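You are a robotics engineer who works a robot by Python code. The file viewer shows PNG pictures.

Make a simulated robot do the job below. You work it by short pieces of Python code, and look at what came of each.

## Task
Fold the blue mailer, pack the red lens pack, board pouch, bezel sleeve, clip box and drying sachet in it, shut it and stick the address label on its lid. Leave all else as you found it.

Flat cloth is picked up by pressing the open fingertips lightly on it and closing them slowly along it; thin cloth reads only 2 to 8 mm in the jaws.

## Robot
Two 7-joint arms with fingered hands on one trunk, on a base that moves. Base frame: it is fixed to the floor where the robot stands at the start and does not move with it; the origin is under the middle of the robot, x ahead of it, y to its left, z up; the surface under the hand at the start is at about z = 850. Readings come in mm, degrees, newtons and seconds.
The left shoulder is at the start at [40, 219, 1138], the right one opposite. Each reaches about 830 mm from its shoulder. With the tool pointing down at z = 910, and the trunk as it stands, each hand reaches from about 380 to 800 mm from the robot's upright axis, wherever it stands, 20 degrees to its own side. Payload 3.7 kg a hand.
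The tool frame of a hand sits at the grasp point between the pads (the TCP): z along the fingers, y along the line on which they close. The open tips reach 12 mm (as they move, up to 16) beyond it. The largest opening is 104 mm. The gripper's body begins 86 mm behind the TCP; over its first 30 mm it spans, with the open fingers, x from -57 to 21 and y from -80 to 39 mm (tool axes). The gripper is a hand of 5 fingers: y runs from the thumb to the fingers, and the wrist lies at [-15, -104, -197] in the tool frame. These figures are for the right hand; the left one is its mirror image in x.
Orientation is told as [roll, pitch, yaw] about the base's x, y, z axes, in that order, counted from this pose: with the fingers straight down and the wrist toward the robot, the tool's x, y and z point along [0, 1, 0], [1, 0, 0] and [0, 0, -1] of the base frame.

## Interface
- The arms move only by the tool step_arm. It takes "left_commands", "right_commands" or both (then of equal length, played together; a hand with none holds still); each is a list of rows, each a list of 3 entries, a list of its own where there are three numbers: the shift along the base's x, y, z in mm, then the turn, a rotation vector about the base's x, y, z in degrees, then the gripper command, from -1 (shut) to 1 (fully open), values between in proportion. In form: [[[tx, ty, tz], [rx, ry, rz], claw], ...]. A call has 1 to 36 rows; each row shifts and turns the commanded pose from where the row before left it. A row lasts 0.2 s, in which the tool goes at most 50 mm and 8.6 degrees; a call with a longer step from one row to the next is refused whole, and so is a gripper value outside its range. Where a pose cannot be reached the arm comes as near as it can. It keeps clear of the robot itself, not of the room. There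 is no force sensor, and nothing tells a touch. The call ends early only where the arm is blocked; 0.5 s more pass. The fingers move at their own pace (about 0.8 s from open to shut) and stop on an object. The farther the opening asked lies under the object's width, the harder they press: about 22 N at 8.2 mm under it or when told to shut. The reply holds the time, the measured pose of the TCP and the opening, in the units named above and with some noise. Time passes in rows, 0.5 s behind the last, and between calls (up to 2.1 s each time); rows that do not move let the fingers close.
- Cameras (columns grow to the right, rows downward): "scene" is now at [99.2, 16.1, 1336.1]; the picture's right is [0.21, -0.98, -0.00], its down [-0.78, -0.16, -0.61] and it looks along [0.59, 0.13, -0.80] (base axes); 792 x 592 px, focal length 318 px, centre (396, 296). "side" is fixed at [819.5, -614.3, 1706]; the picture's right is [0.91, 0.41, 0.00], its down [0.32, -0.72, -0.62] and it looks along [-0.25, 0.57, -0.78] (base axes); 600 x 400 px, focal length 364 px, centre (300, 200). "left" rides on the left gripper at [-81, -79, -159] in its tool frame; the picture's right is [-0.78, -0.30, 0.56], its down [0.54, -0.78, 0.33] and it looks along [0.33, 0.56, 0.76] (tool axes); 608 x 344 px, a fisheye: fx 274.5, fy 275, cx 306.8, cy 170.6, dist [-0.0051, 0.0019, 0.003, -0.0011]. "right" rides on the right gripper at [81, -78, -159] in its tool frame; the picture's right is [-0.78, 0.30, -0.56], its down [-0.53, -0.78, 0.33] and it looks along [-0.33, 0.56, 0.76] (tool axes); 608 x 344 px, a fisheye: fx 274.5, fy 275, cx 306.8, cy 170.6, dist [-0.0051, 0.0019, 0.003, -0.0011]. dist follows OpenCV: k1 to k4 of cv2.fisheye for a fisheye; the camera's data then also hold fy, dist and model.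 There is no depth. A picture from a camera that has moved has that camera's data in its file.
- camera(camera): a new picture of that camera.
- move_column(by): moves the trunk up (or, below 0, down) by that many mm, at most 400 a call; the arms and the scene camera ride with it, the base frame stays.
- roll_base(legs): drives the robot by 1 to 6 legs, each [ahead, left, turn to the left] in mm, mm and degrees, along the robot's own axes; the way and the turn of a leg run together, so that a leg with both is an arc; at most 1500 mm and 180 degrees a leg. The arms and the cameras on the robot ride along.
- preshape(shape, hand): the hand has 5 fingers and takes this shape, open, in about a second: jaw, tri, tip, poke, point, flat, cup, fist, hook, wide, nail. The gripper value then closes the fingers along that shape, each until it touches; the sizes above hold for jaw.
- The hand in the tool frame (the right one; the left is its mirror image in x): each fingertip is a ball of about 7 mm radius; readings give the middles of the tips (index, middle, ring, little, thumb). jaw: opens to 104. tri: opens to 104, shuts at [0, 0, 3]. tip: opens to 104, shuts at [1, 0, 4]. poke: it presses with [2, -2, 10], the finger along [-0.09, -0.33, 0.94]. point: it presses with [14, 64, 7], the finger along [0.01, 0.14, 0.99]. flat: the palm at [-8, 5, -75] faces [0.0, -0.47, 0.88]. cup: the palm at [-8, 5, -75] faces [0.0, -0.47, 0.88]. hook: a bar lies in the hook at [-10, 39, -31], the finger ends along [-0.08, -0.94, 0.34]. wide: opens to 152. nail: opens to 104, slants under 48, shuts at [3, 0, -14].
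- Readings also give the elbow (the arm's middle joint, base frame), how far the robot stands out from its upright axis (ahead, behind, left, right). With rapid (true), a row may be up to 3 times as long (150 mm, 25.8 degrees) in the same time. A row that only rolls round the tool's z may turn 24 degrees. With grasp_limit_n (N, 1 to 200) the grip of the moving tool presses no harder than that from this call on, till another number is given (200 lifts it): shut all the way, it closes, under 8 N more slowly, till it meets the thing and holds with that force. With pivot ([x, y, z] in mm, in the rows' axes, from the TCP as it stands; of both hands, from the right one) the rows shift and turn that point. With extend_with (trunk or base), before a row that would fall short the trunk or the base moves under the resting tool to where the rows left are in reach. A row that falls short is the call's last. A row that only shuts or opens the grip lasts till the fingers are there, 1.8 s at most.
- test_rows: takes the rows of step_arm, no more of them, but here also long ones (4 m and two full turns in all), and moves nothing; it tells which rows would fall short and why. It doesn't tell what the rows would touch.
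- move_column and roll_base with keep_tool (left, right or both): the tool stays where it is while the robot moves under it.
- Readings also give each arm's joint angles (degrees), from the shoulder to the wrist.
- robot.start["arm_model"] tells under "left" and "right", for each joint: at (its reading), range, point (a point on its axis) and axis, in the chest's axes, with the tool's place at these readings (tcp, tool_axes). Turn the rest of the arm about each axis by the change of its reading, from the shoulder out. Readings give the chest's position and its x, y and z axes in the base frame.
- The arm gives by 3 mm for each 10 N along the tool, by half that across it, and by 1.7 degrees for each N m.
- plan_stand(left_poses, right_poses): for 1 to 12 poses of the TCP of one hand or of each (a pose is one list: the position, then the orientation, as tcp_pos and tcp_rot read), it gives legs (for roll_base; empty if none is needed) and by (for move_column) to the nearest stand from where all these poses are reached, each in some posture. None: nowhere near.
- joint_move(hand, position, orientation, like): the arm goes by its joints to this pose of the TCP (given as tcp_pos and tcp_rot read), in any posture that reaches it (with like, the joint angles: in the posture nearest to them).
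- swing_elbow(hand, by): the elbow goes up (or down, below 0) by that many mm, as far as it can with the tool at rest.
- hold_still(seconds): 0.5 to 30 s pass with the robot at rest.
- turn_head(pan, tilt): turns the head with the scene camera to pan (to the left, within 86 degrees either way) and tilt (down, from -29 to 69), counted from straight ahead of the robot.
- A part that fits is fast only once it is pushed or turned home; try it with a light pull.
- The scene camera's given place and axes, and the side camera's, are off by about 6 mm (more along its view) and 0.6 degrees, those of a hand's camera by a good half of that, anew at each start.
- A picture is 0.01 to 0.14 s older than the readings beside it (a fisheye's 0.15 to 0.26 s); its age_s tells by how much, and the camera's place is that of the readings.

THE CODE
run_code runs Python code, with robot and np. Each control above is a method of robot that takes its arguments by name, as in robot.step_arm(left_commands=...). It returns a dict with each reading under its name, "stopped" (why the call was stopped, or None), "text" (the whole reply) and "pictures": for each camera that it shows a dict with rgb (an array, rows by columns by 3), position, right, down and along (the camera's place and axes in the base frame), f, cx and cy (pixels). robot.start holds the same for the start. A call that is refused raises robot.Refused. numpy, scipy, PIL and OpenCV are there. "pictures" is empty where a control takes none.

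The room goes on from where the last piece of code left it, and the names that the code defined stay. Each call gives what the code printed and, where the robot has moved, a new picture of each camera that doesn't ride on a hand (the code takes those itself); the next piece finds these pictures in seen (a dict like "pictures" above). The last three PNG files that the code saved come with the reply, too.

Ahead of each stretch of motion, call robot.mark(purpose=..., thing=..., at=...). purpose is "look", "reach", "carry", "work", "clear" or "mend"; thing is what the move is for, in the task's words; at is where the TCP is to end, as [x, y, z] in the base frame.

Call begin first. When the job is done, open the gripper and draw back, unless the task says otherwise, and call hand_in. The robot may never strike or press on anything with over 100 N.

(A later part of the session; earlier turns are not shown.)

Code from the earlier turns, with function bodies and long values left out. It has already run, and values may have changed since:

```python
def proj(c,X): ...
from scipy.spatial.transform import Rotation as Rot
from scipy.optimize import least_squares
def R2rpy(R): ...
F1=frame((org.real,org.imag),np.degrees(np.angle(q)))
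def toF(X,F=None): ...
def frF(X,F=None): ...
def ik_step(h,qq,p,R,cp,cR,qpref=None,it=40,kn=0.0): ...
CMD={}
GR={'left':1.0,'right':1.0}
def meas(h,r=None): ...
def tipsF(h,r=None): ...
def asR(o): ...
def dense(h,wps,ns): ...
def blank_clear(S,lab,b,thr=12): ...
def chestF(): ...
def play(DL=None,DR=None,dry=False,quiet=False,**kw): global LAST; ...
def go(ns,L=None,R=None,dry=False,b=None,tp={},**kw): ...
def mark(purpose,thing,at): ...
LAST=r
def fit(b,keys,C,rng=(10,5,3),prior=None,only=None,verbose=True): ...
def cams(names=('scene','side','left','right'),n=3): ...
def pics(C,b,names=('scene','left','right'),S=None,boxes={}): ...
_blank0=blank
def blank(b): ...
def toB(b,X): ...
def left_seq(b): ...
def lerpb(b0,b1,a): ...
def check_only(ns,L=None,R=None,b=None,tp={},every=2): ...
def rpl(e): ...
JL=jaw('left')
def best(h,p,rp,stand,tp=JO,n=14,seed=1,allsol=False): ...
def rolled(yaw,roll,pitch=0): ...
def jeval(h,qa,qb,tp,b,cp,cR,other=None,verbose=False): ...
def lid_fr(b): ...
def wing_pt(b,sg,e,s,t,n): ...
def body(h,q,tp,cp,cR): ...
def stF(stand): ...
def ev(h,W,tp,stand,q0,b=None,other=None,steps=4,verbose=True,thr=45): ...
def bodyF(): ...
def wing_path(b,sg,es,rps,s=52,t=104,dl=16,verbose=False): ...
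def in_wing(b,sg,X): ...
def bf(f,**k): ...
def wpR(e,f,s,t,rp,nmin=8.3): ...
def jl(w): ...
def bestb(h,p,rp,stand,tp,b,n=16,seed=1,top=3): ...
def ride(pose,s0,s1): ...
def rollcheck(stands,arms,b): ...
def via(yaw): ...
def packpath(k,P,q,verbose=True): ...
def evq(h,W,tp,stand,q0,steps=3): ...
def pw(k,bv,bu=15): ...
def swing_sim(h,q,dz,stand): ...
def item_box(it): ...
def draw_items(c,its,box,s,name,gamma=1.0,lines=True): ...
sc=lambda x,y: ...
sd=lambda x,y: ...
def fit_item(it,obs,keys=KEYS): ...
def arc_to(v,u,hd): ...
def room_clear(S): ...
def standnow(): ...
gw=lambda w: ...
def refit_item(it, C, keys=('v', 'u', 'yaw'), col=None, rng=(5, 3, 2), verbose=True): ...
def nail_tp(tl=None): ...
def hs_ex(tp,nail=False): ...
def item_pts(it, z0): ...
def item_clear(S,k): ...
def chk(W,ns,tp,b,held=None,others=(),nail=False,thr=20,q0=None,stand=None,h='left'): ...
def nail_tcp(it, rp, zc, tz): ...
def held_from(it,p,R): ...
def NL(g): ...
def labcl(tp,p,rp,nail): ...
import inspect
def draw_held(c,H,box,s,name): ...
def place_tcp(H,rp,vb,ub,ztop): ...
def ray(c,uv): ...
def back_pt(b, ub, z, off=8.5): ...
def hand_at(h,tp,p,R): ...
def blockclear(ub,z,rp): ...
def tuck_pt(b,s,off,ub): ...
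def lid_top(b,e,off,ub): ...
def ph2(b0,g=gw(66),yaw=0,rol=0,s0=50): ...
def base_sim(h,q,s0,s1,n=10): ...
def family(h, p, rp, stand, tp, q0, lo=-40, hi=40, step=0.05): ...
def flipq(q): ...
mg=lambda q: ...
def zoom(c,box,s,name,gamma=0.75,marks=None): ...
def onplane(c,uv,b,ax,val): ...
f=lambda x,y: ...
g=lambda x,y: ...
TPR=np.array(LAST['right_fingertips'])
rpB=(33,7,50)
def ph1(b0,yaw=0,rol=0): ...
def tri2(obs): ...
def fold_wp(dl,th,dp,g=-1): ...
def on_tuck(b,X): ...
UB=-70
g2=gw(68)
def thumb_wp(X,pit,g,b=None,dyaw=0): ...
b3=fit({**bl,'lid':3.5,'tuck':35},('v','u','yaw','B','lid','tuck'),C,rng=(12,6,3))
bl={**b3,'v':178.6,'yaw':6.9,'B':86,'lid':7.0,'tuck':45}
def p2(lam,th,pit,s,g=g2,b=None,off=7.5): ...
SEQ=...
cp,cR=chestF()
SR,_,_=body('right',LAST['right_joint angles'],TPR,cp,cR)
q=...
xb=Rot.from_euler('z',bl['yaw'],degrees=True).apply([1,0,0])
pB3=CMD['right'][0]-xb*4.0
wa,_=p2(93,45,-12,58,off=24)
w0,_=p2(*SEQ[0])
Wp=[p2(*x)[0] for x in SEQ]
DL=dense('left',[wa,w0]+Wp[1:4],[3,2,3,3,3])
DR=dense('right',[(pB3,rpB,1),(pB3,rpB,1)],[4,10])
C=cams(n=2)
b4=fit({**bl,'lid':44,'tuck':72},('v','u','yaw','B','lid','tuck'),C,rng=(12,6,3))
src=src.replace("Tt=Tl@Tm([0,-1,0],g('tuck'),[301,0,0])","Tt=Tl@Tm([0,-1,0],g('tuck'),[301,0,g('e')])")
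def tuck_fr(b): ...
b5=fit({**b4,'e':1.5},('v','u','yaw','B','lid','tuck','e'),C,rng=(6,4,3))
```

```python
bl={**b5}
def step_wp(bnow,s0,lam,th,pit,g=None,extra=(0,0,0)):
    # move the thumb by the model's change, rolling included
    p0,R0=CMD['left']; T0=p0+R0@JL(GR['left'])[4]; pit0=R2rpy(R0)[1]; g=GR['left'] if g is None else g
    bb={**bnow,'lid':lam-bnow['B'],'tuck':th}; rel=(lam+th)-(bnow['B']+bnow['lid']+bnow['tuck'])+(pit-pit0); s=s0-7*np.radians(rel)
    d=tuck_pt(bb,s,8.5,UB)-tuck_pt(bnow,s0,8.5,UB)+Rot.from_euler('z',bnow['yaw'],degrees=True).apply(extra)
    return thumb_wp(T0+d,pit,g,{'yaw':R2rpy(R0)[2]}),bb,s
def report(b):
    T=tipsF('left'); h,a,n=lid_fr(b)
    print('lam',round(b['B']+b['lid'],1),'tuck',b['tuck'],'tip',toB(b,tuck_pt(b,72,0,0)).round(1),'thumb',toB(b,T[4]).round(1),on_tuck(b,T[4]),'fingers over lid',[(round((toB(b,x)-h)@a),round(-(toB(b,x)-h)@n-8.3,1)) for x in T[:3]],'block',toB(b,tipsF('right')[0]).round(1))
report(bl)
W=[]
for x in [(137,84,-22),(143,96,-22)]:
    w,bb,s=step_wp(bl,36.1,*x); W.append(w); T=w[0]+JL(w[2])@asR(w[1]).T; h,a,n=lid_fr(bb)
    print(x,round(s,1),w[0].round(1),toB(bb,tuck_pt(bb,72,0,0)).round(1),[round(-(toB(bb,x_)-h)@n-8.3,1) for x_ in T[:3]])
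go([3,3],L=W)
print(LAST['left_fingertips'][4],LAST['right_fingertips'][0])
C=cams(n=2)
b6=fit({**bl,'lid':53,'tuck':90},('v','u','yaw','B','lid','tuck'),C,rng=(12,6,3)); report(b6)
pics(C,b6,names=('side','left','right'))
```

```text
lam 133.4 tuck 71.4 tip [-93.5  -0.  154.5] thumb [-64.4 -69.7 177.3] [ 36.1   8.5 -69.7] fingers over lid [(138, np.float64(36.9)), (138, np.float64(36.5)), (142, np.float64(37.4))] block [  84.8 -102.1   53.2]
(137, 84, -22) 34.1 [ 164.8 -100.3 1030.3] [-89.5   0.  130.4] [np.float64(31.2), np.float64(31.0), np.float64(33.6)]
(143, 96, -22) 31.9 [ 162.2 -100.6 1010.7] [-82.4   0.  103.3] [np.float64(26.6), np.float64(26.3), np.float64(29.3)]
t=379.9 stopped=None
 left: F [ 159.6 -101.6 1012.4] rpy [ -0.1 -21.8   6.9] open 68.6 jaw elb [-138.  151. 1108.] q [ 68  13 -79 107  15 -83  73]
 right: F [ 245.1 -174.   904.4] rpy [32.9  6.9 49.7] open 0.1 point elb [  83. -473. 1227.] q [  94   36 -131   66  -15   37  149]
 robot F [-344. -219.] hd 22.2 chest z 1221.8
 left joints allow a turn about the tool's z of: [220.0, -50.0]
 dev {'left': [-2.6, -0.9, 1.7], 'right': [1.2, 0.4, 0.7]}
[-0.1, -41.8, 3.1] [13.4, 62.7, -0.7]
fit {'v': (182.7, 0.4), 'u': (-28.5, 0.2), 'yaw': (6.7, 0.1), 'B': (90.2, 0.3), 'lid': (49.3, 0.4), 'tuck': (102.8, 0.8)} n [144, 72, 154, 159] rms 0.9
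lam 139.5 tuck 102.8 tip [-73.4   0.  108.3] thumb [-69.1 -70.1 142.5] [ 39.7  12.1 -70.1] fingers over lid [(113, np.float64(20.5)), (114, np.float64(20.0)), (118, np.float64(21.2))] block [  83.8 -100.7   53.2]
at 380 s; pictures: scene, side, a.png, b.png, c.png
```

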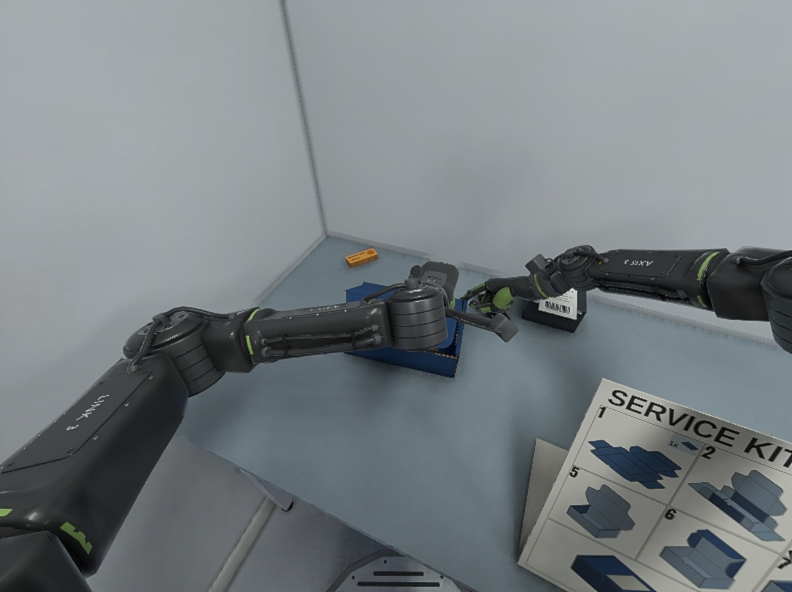

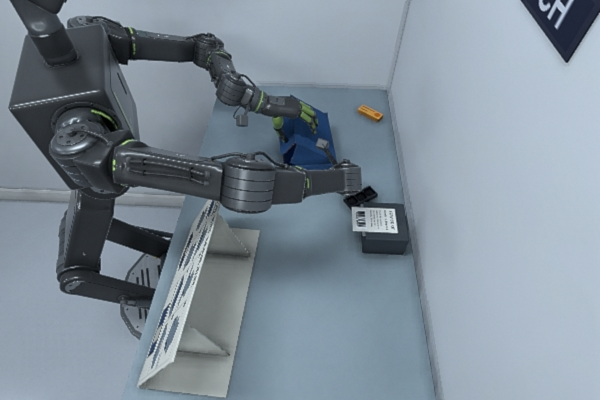

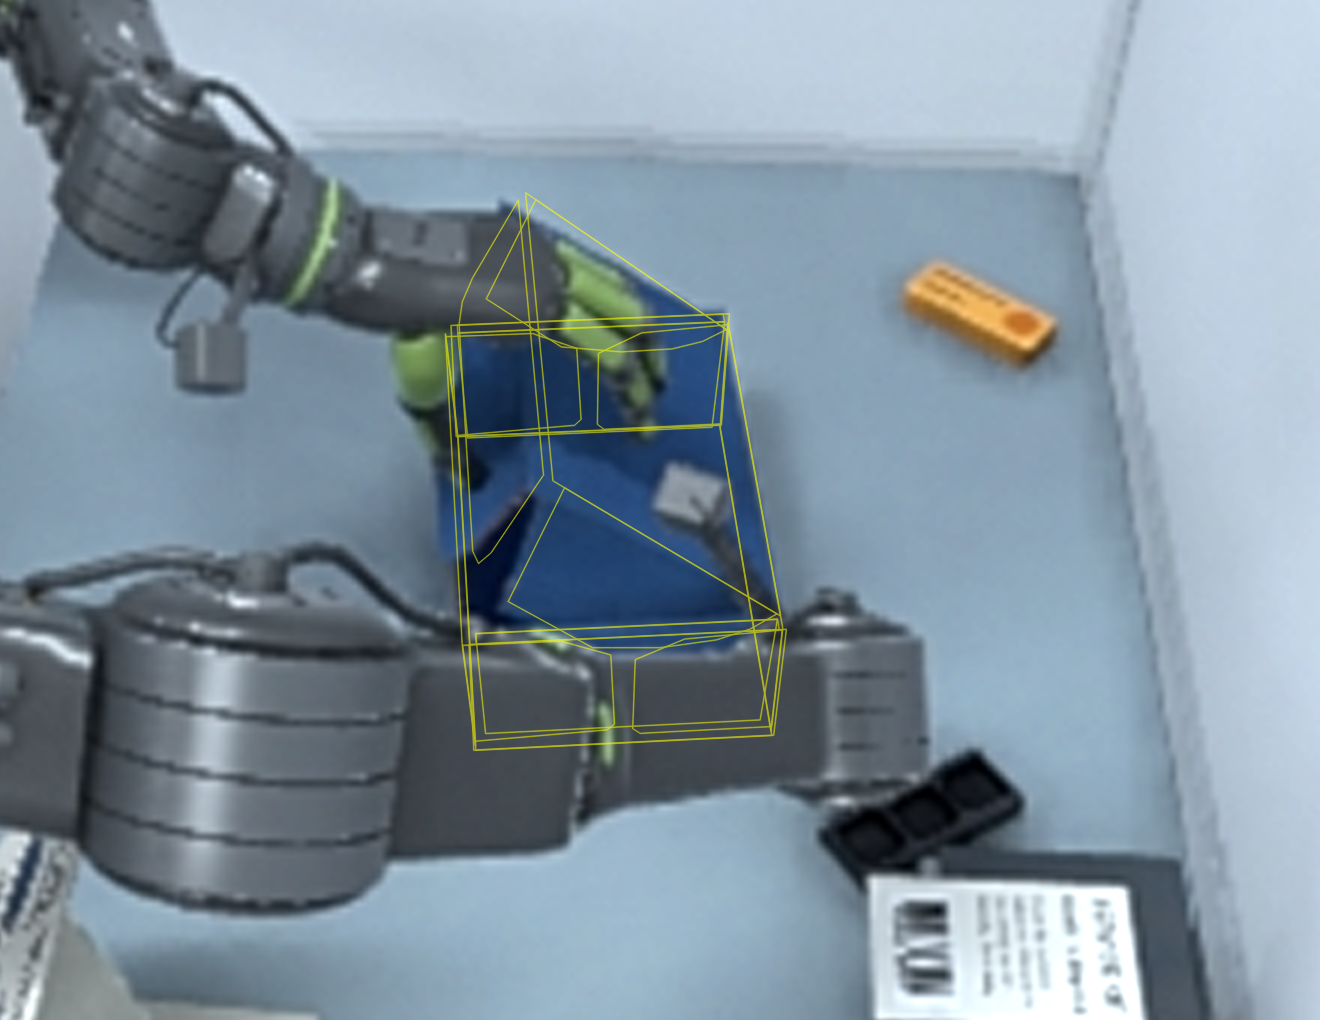

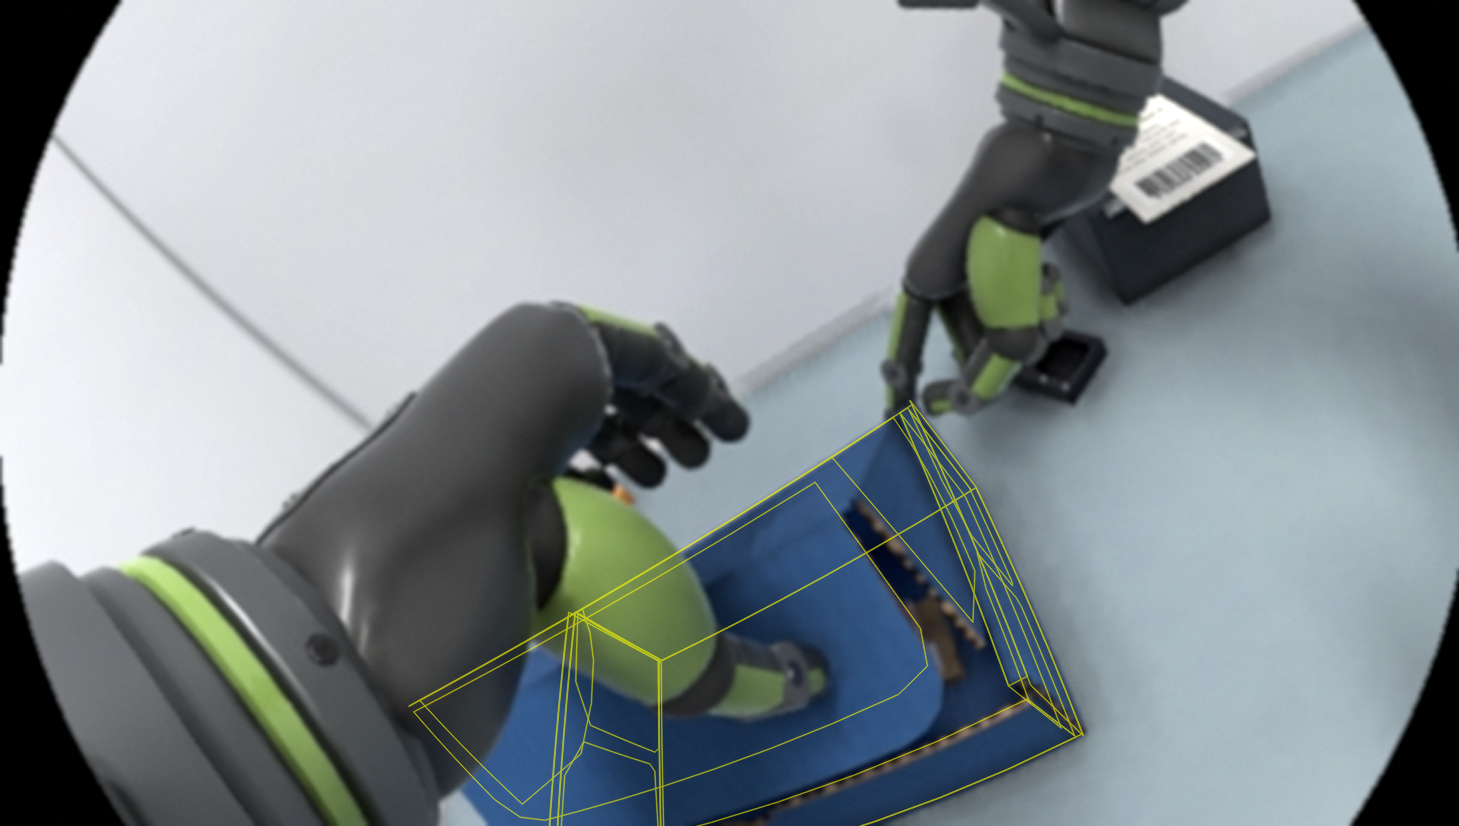

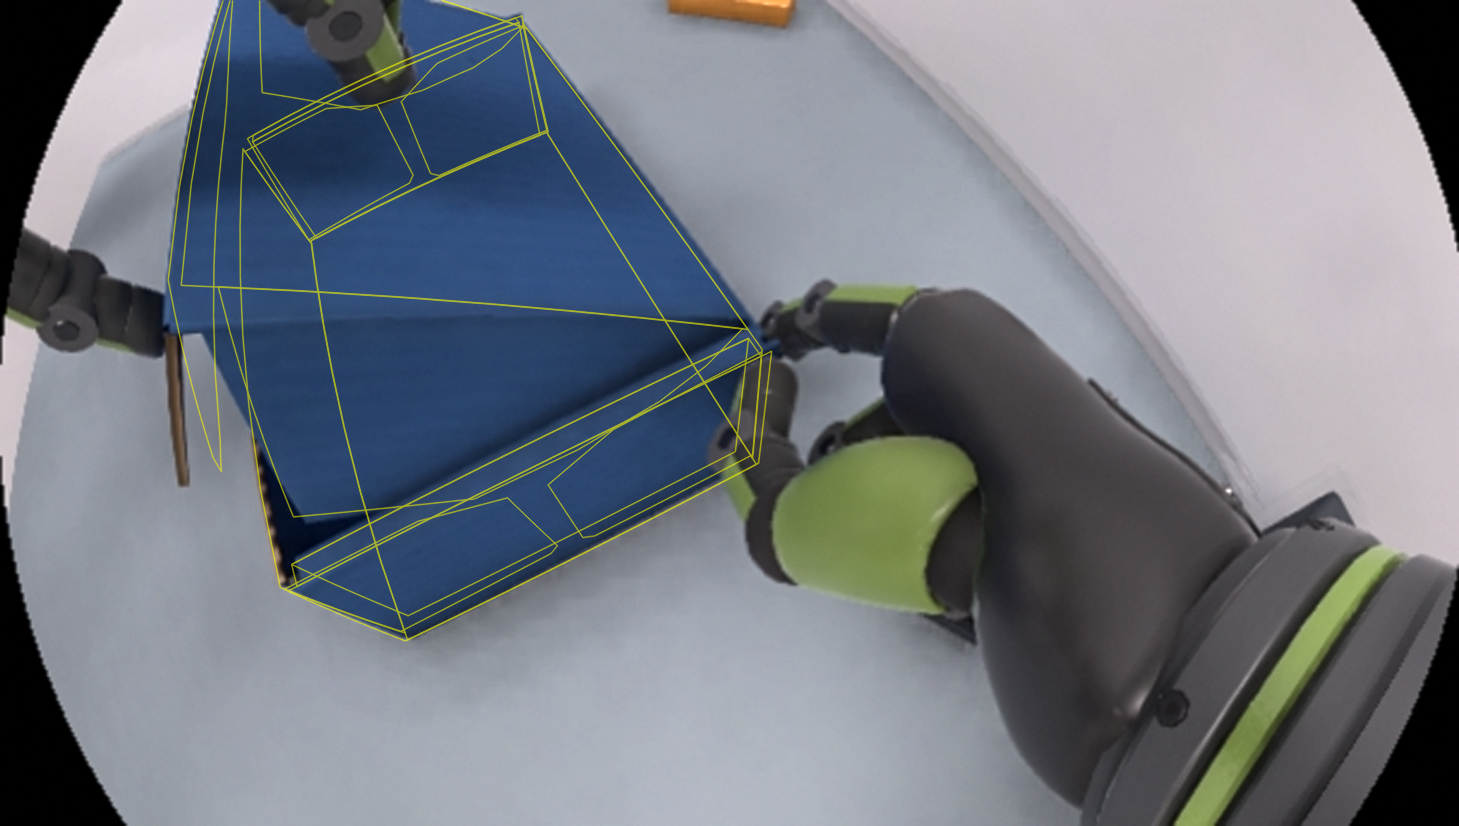

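```python
def ptfit(b,keys,obs,verbose=True):
    # obs: (camera, pixel, panel, vertex index or 'edge')
    def rs(x):
        Pb=blank({**b,**dict(zip(keys,x))}); out=[]
        for c,uv,k,i in obs:
            if i=='edge':
                P=Pb[k]; X=np.vstack([np.linspace(P[j],P[(j+1)%len(P)],200) for j in range(len(P))]); d=proj(c,frF(X))-uv; out.append([np.linalg.norm(d,axis=1).min()])
            else: out.append(proj(c,frF(Pb[k][i]))-uv)
        return np.concatenate(out)
    s=least_squares(rs,[b[k] for k in keys],diff_step=1e-3); bb={**b,**{k:round(float(v),1) for k,v in zip(keys,s.x)}}
    if verbose: print({k:bb[k] for k in keys},s.fun.round(1))
    return bb
Pb=blank(b6); print({k:[toB(b6,x).round().tolist() for x in Pb[k]] for k in('tuck','wR')})
k=lambda x,y:np.array([x,y])/2.4
obs=[(C['right'],k(172,333),'tuck',0),(C['right'],k(184,486),'tuck',2),(C['right'],k(306,522),'wR',5),(C['left'],k(838,512),'tuck',0),(C['left'],k(985,648),'wR',5),(C['left'],k(860,769),'tuck','edge')]
b6=ptfit({**b6,'lid':54,'tuck':90,'v':182.3,'u':-27.8,'yaw':7},('lid','tuck'),obs)
b6=fit(b6,('v','u','yaw','B','lid','tuck'),C,rng=(3,2)); report(b6)
pics(C,b6,names=('side','left','right'))
```

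```text
{'tuck': [[-40.0, -104.0, 172.0], [-65.0, -104.0, 124.0], [-71.0, -99.0, 113.0], [-73.0, -86.0, 108.0], [-73.0, 86.0, 108.0], [-71.0, 99.0, 113.0], [-65.0, 104.0, 124.0], [-40.0, 104.0, 172.0]], 'wR': [[74.0, -109.0, 79.0], [62.0, -110.0, 70.0], [45.0, -111.0, 64.0], [17.0, -112.0, 62.0], [-17.0, -114.0, 66.0], [-58.0, -114.0, 101.0], [-31.0, -109.0, 168.0]]}
{'lid': 53.7, 'tuck': 88.6} [-1.1 -4.   0.2  5.8  2.   3.8 -0.9  2.1 -0.3 -4.5  1.1]
fit {'v': (182.4, 0.4), 'u': (-28.0, 0.1), 'yaw': (6.7, 0.1), 'B': (90.3, 0.3), 'lid': (53.3, 0.4), 'tuck': (89.1, 1.3)} n [115, 65, 131, 167] rms 0.84
lam 143.6 tuck 89.1 tip [-89.9  -0.  106.7] thumb [-68.9 -70.6 142.5] [ 30.8   5.  -70.6] fingers over lid [(111, np.float64(28.7)), (111, np.float64(28.3)), (115, np.float64(29.7))] block [  84.1 -101.3   53.2]
at 380 s; pictures: a.png, b.png, c.png
```

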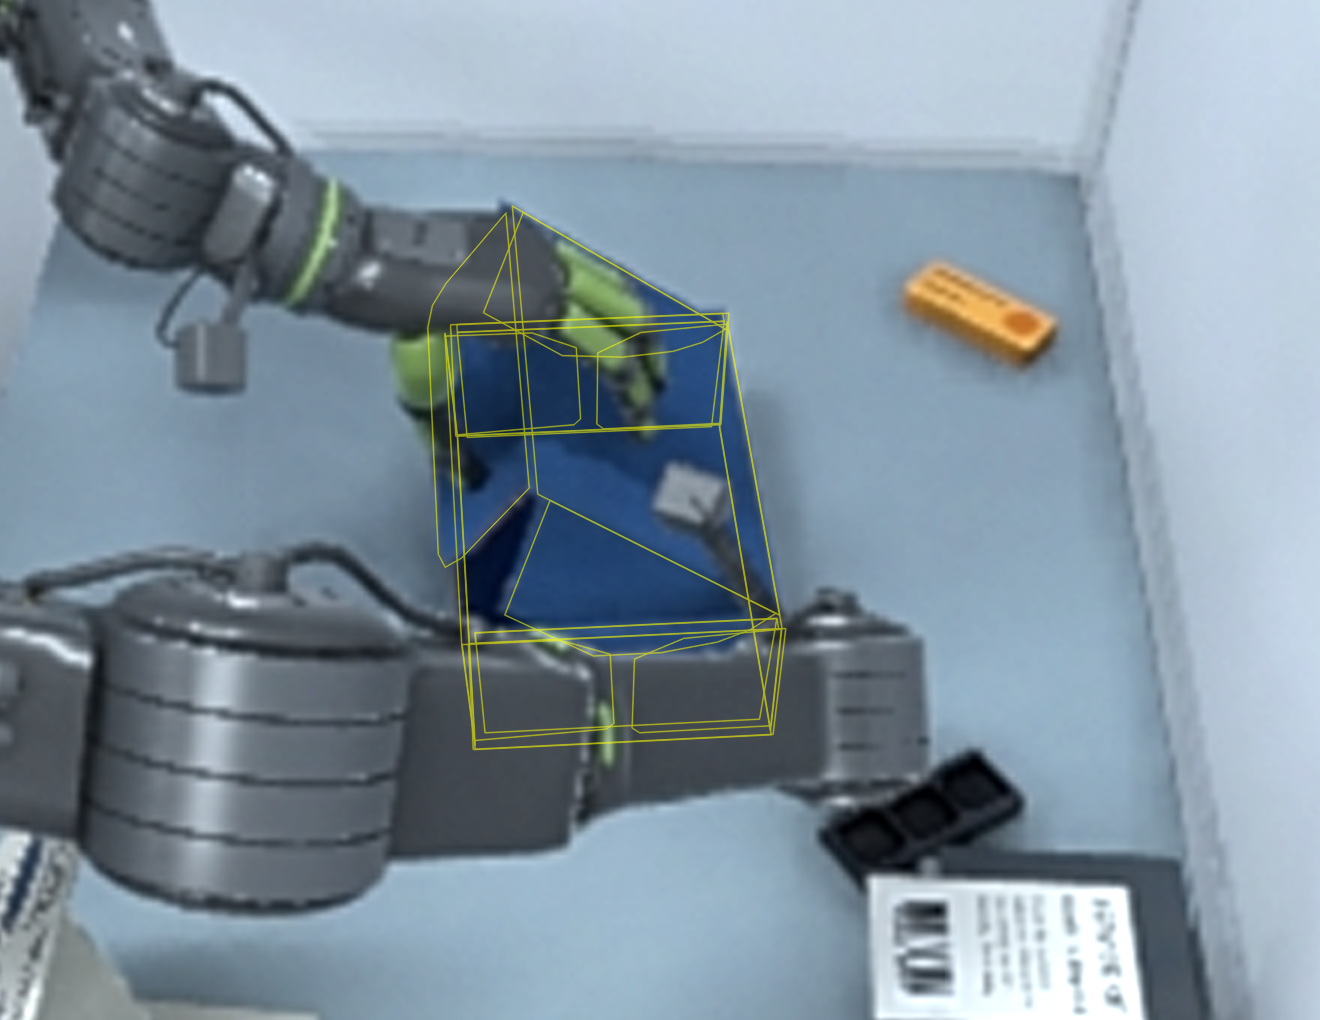

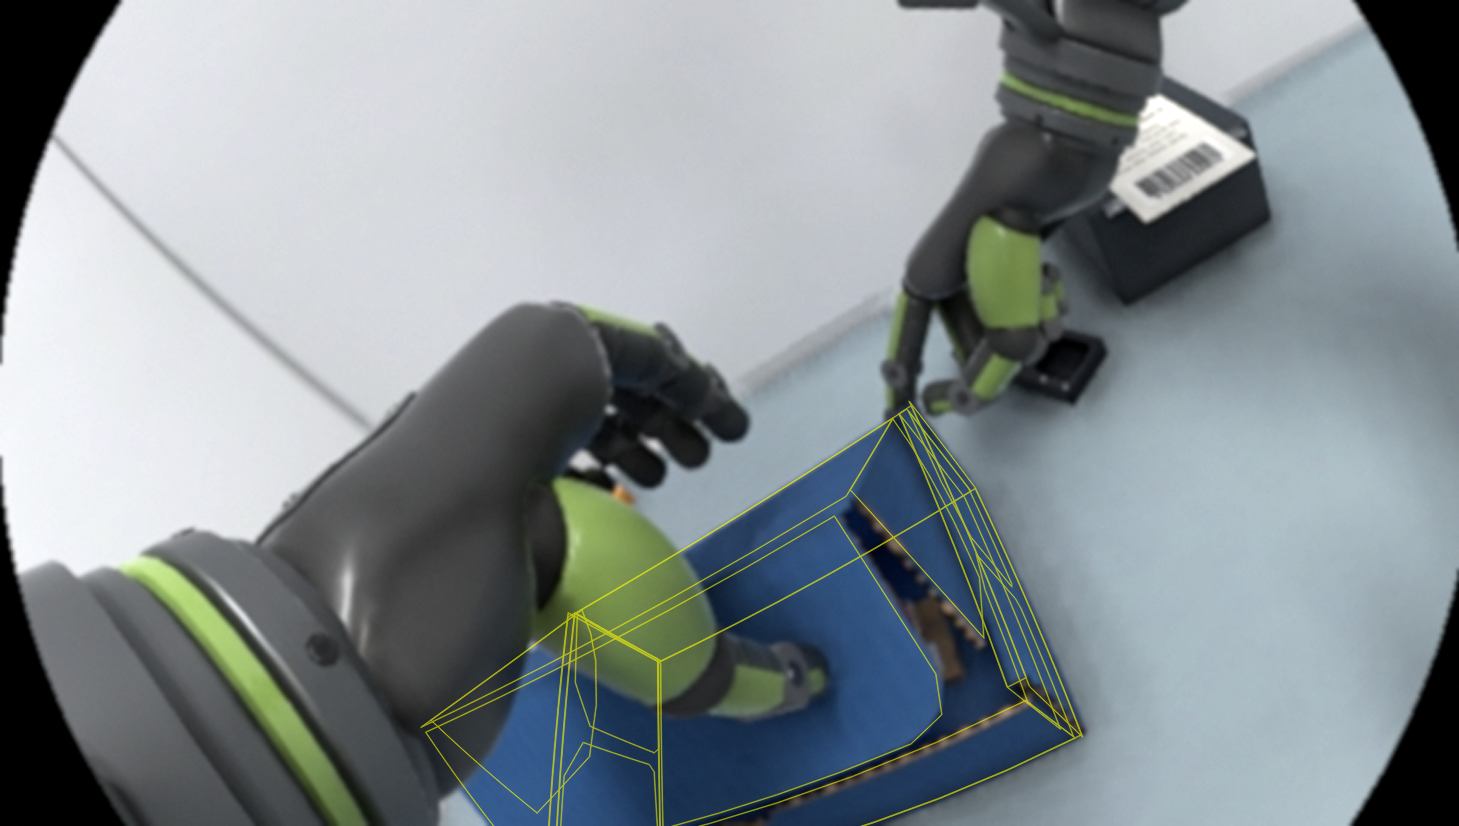

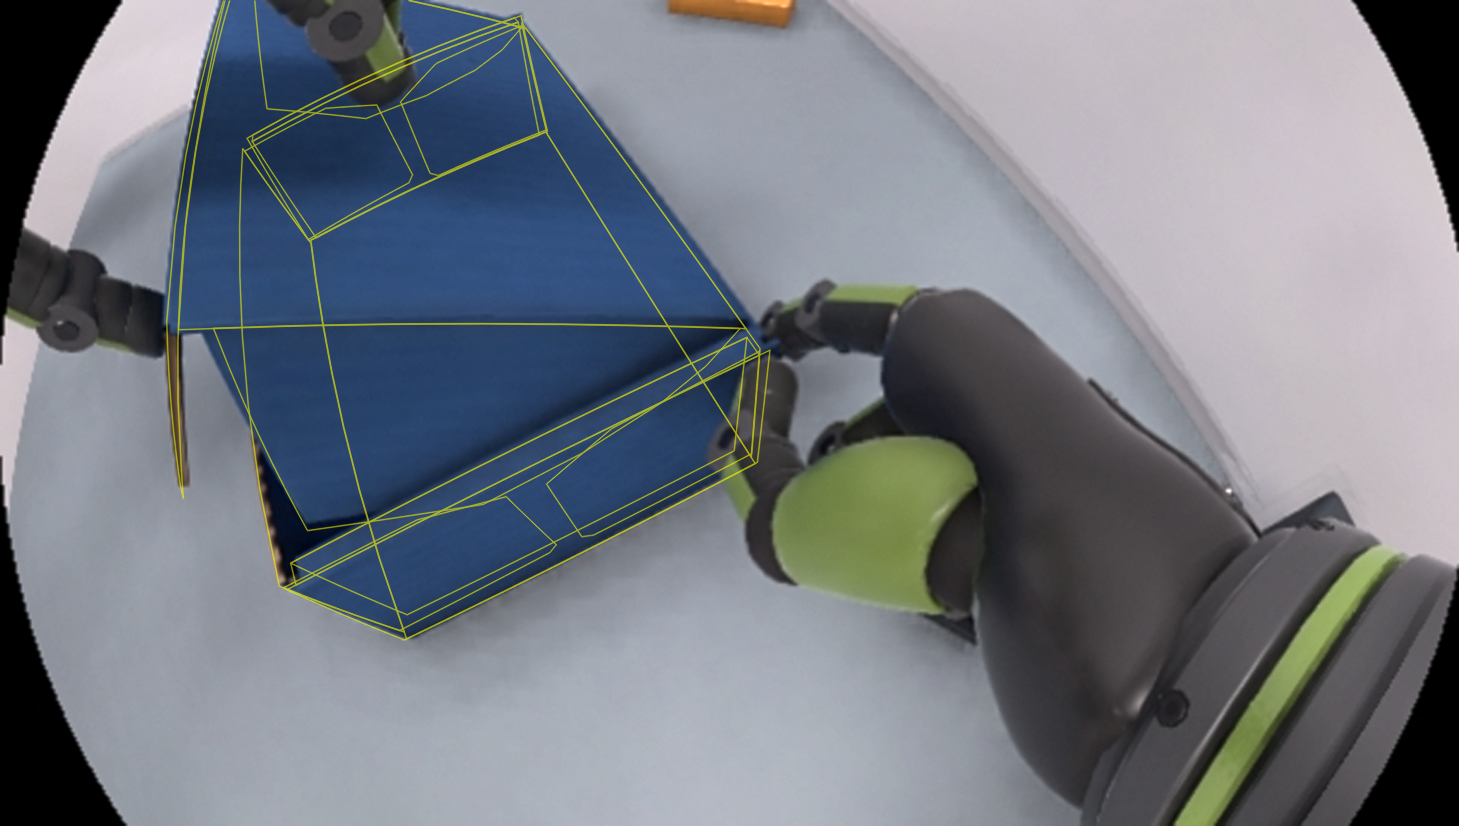

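```python
bl={**b6,'tuck':90}
W=[]
for x,ex in [((146.5,98,-21),0.8),((150,103,-20),1.3)]:
    w,bb,s=step_wp(bl,31,*x,extra=(ex,0,0)); W.append(w); T=w[0]+JL(w[2])@asR(w[1]).T; h,a,n=lid_fr(bb)
    print(x,round(s,1),w[0].round(1),toB(bb,tuck_pt(bb,72,0,0)).round(1),[round(-(toB(bb,x_)-h)@n-8.3,1) for x_ in T[:3]])
go([2,2],L=W)
print(LAST['left_fingertips'][4],LAST['right_fingertips'][0])
C=cams(n=2)
b7=fit({**bl,'lid':59.7,'tuck':101},('v','u','yaw','B','lid'),C,rng=(4,2)); report(b7)
pics(C,b7,names=('scene','left','right'),boxes={'scene':(320,230,520,390)})
```

```text
(146.5, 98, -21) 29.5 [ 163.8 -100.4 1000.3] [-81.7   0.   92.4] [np.float64(25.1), np.float64(24.7), np.float64(27.8)]
(150, 103, -20) 28.4 [ 163.8 -100.4  989.9] [-76.5   0.   80.4] [np.float64(21.5), np.float64(21.1), np.float64(24.4)]
t=381.2 stopped=None
 left: F [ 160.7 -100.7  991.4] rpy [ -0.1 -19.7   6.9] open 67.4 jaw elb [-140.  151. 1098.] q [ 67  13 -80 105  15 -82  72]
 right: F [ 244.7 -174.2  904.3] rpy [32.9  6.9 49.6] open 95.9 point elb [  85. -474. 1231.] q [  94   37 -131   66  -15   37  149]
 robot F [-344. -219.] hd 22.2 chest z 1221.8
 left joints allow a turn about the tool's z of: [220.0, -110.0]
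 dev {'left': [-3.1, -0.3, 1.5], 'right': [0.8, 0.3, 0.6]}
[-0.1, -41.8, 3.1] [13.4, 62.7, -0.7]
fit {'v': (184.4, 0.2), 'u': (-26.8, 0.1), 'yaw': (6.7, 0.1), 'B': (89.7, 0.2), 'lid': (58.4, 0.4)} n [116, 89, 118, 161] rms 0.47
lam 148.1 tuck 101 tip [-77.8  -0.   86.4] thumb [-70.5 -70.9 122.9] [ 35.3   6.2 -70.9] fingers over lid [(97, np.float64(17.5)), (97, np.float64(17.2)), (101, np.float64(19.0))] block [  81.6 -102.4   53.1]
at 381 s; pictures: scene, side, a.png, b.png, c.png
```

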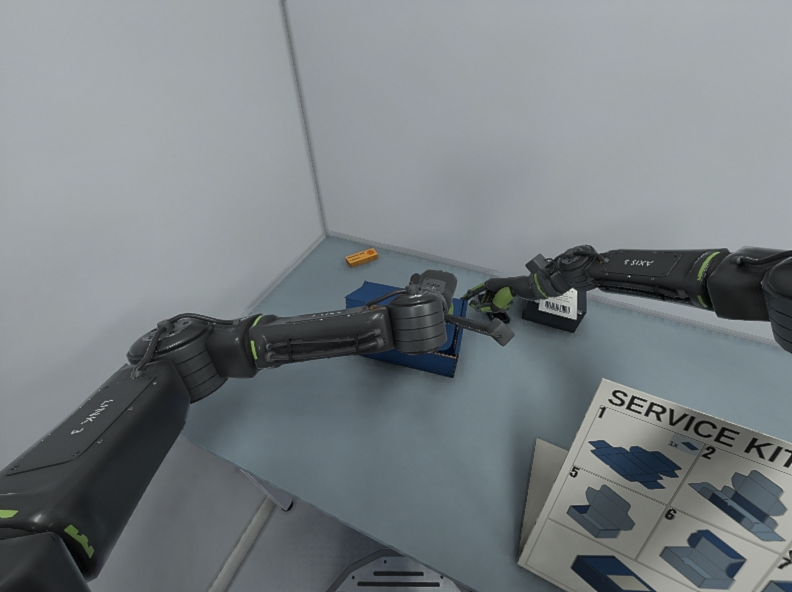

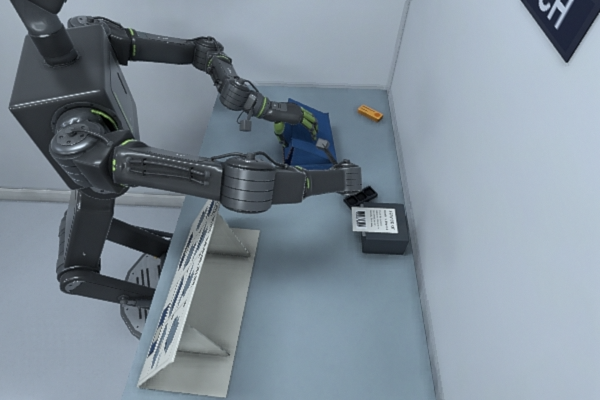

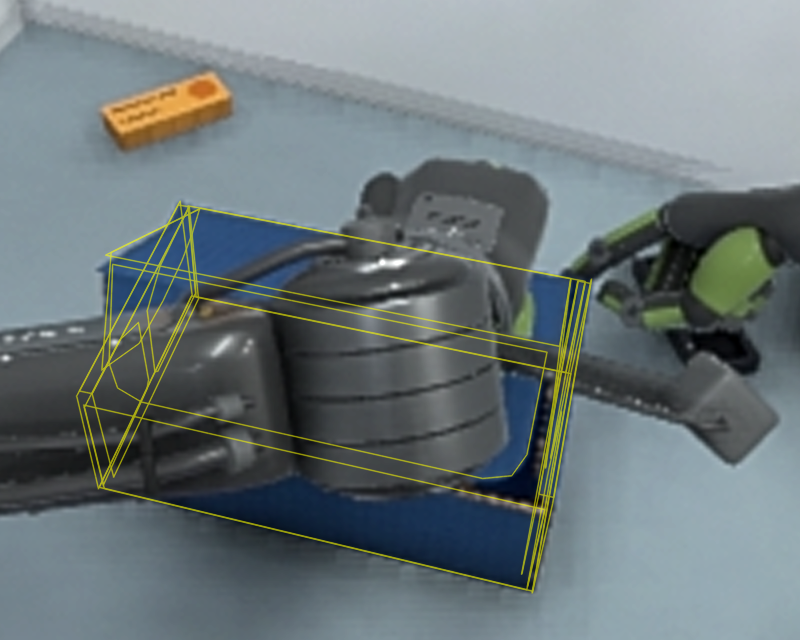

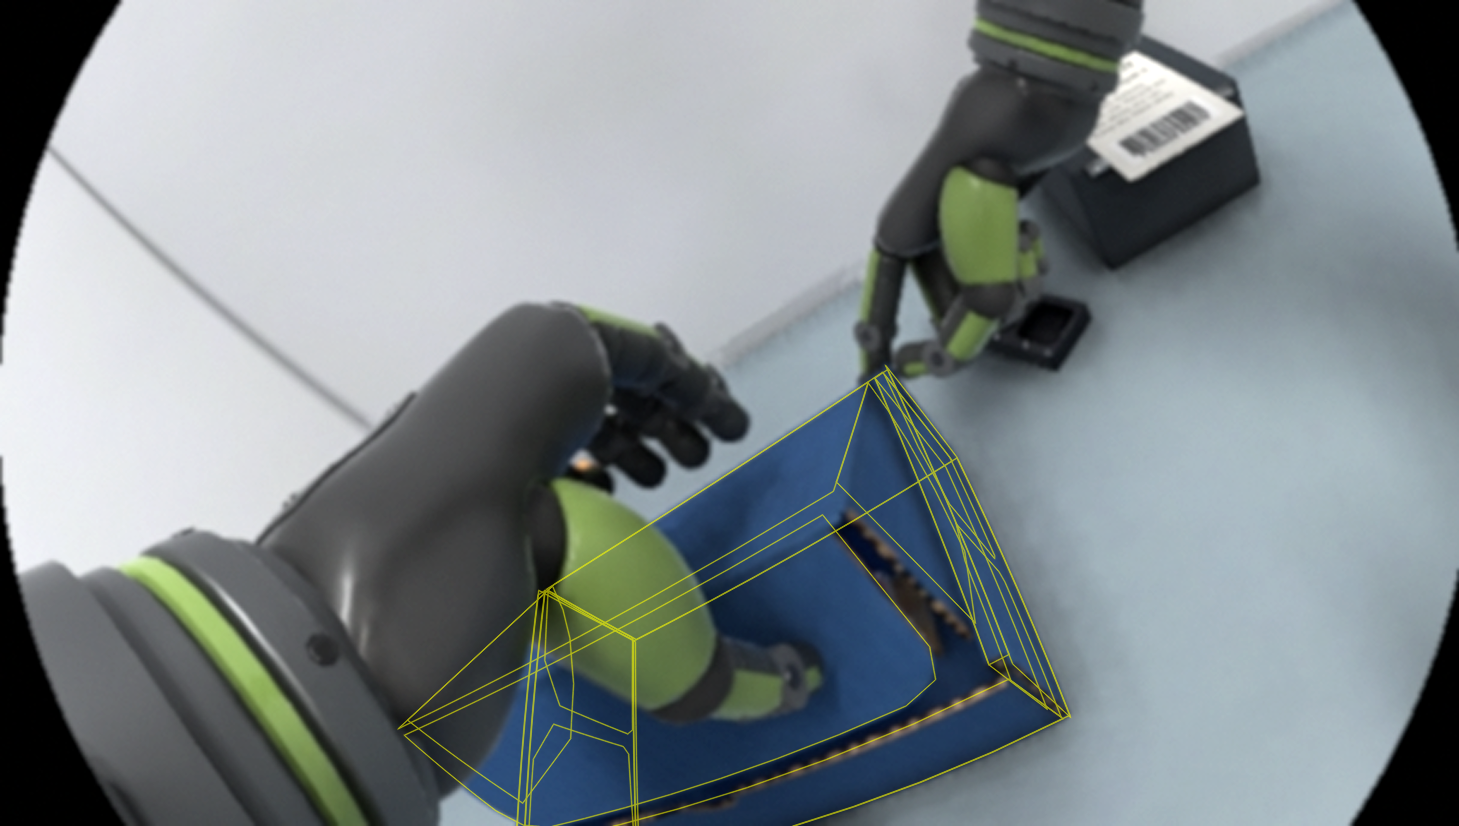

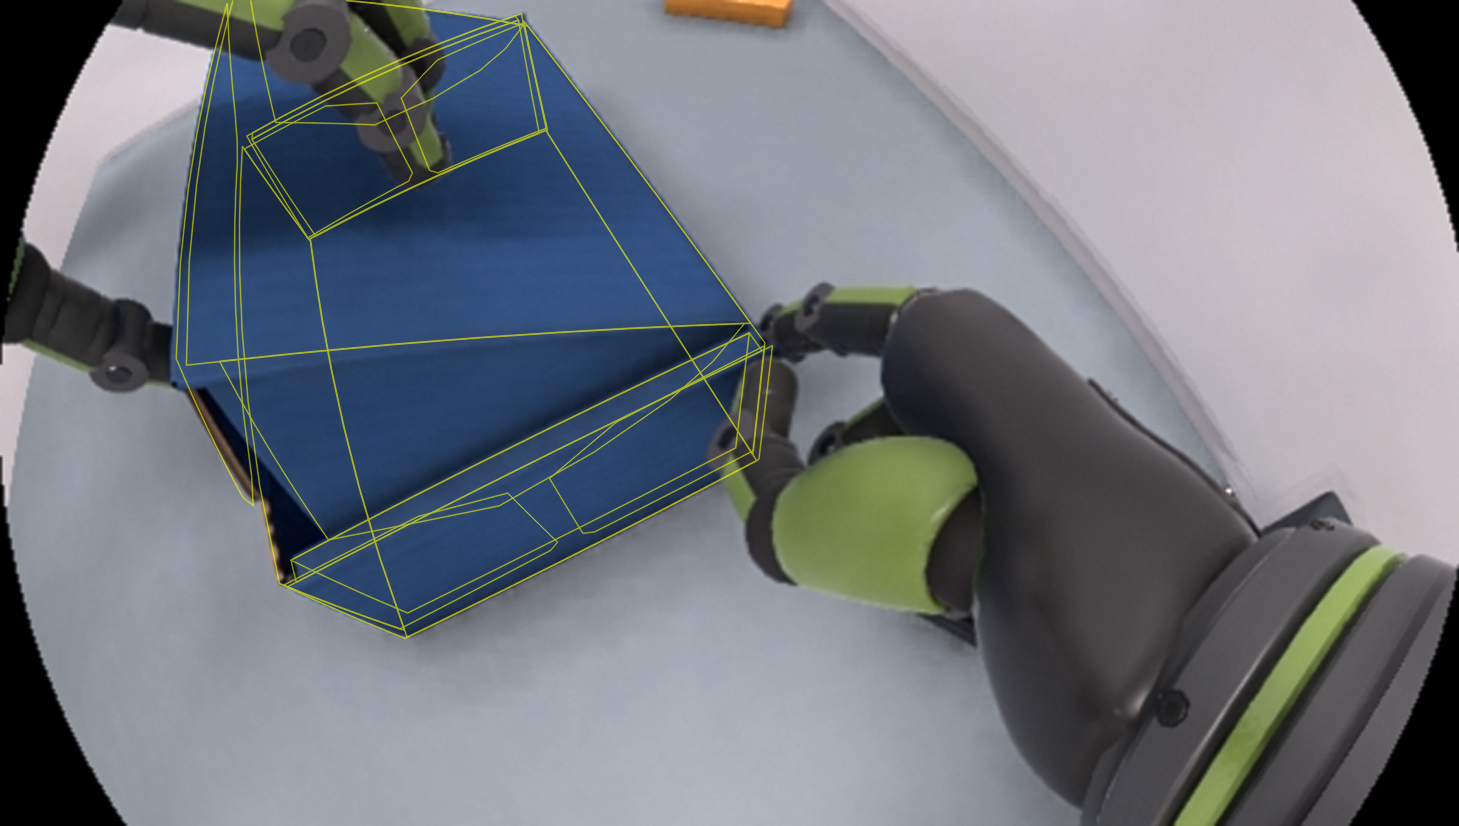

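```python
C=cams(n=4); Cv10=C
zoom(C['right'],(60,140,140,255),9,'a.png'); zoom(C['left'],(270,200,450,344),7,'b.png')
obs=[(C['right'],k(183,385),'tuck',0),(C['left'],k(832,528),'tuck',0),(C['left'],k(972,640),'wR',5)]
b7=ptfit({**b7,'lid':61,'tuck':101,'v':183.3},('lid',),obs); report(b7)
```

```text
{'lid': 60.4} [-2.8 -2.7  1.2  2.8  3.8 -3.8]
lam 150.1 tuck 101 tip [-78.   0.  81.] thumb [-69.4 -71.  122.9] [ 29.6   5.4 -71. ] fingers over lid [(95, np.float64(21.4)), (95, np.float64(21.1)), (99, np.float64(23.0))] block [  82.7 -102.5   53.1]
at 381 s; pictures: a.png, b.png
```

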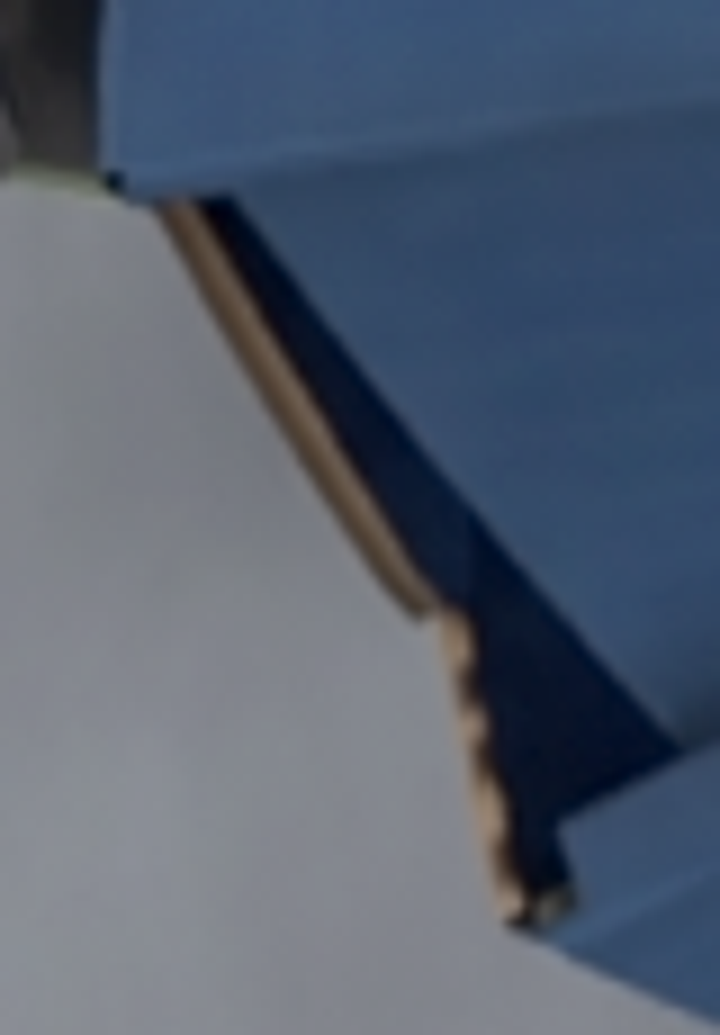

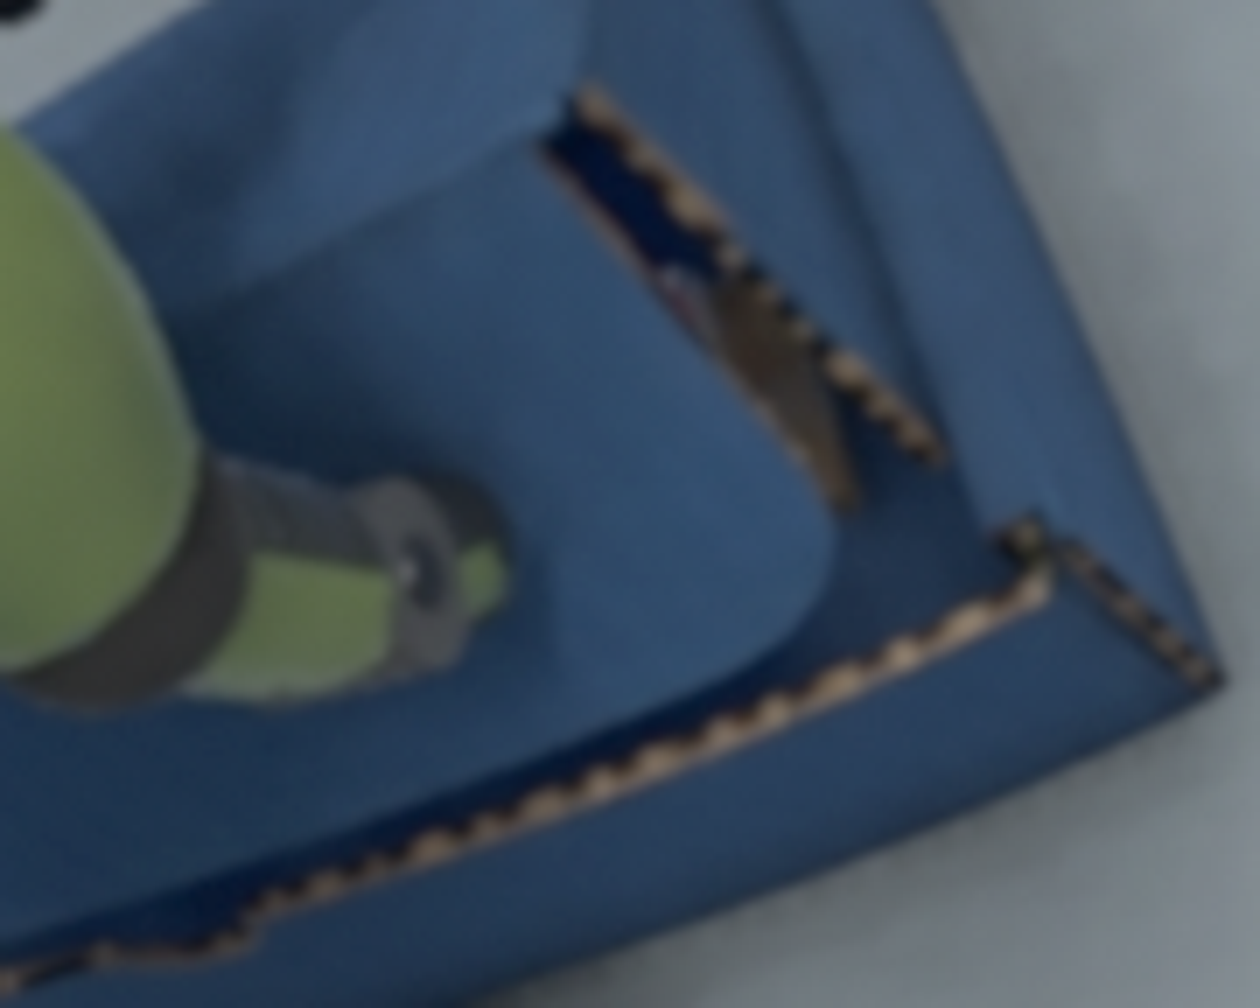

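```python
def plane2d(c,uv,b):
    o=toB(b,toF(c['position'])); d=Rot.from_euler('z',-b['yaw'],degrees=True).apply(F1[1].T@ray(c,*uv)); return o[[0,2]],d[[0,2]]
def x_at(c,uv,b,z):
    o,d=plane2d(c,uv,b); return o[0]+d[0]*(z-o[1])/d[1],d[0]/d[1]
r_=lambda x,y:(60+x/9,140+y/9); l_=lambda x,y:(270+x/7,200+y/7)
print('right: tip',x_at(C['right'],r_(412,612),b7,77),'wall outer',x_at(C['right'],r_(446,650),b7,77),'inner',x_at(C['right'],r_(480,650),b7,77))
print('left: tip',x_at(C['left'],l_(600,722),b7,77),'wall inner',x_at(C['left'],l_(612,762),b7,77),'outer',x_at(C['left'],l_(622,790),b7,77))
bl={**b7}; W=[]
for x,ex in [((153.5,103.5,-19),0.5),((158,102,-16),0.3),((163,99,-11),0)]:
    w,bb,s=step_wp(bl,29.6,*x,extra=(ex,0,0)); W.append(w); T=w[0]+JL(w[2])@asR(w[1]).T+(meas('left')[0]-CMD['left'][0]); h,a,n=lid_fr(bb)
    print(x,round(s,1),w[0].round(1),'tip',toB(bb,tuck_pt(bb,72,0,0)).round(1),'thumb',toB(bb,T[4]).round(1),[(round((toB(bb,x_)-h)@a),round(-(toB(bb,x_)-h)@n-8.3,1)) for x_ in T[:3]])
```

```text
right: tip (np.float64(-83.1043317579417), np.float64(0.622210523540915)) wall outer (np.float64(-80.31600519751429), np.float64(0.6044907554252136)) inner (np.float64(-76.93367514866291), np.float64(0.5829961051905482))
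left: tip (np.float64(-72.12475346439138), np.float64(-0.45067446387876453)) wall inner (np.float64(-77.48750040839398), np.float64(-0.42245672505395965)) outer (np.float64(-81.25824616893723), np.float64(-0.4026157890268098))
(153.5, 103.5, -19) 28.8 [ 163.4 -100.5  980.4] tip [-75.    0.   70.9] thumb [-69.6 -70.9 113.6] [(89, np.float64(16.8)), (89, np.float64(16.4)), (91, np.float64(19.9))]
(158, 102, -16) 28.0 [ 161.  -100.8  967.5] tip [-75.9  -0.   59.4] thumb [-72.9 -70.9 102.8] [(83, np.float64(9.2)), (83, np.float64(8.7)), (85, np.float64(12.4))]
(163, 99, -11) 27.2 [ 158.8 -101.   952.2] tip [-77.5   0.   46.7] thumb [-76.2 -70.9  90.9] [(78, np.float64(-2.2)), (77, np.float64(-2.8)), (78, np.float64(1.2))]
at 381 s; pictures: none, as the robot has not moved
```

```python
W=[step_wp(bl,29.6,*x,extra=(ex,0,0))[0] for x,ex in [((151.5,103.5,-19.5),0.6),((154.5,103.5,-18.5),0.6),((158.5,102,-16),0.3)]]
go([1,2,2],L=W)
print(LAST['left_fingertips'][4],LAST['right_fingertips'][0])
C=cams(n=3)
b8=fit({**bl,'lid':69,'tuck':101},('v','u','yaw','B'),C,rng=(3,2)); report(b8)
pics(C,b8,names=('left','right')); zoom(C['left'],(270,200,450,344),7,'c.png')
```

```text
t=382.6 stopped=None
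 left: F [ 157.6 -102.   967.5] rpy [  0.2 -15.7   7. ] open 67.5 jaw elb [-142.  149. 1095.] q [ 66  12 -81 103  18 -81  72]
 right: F [ 245.1 -174.3  904.2] rpy [32.9  6.8 49.5] open 0.0 point elb [  87. -474. 1228.] q [  95   37 -131   66  -15   37  149]
 robot F [-344. -219.] hd 22.2 chest z 1219.9
 left joints allow a turn about the tool's z of: [190.0, -120.0]
 dev {'left': [-3.1, -1.2, 1.2], 'right': [1.2, 0.1, 0.5]}
[-0.9, -40.9, 2.8] [13.4, 62.7, -0.7]
fit {'v': (183.4, 0.2), 'u': (-27.2, 0.1), 'yaw': (6.6, 0.1), 'B': (88.5, 0.2)} n [121, 94, 88, 142] rms 0.43
lam 157.5 tuck 101 tip [-75.7   0.   61. ] thumb [-72.8 -72.5 102.2] [ 31.    5.4 -72.5] fingers over lid [(84, np.float64(7.0)), (84, np.float64(6.9)), (88, np.float64(9.5))] block [  83.3 -102.2   53.1]
at 383 s; pictures: scene, side, a.png, b.png, c.png
```

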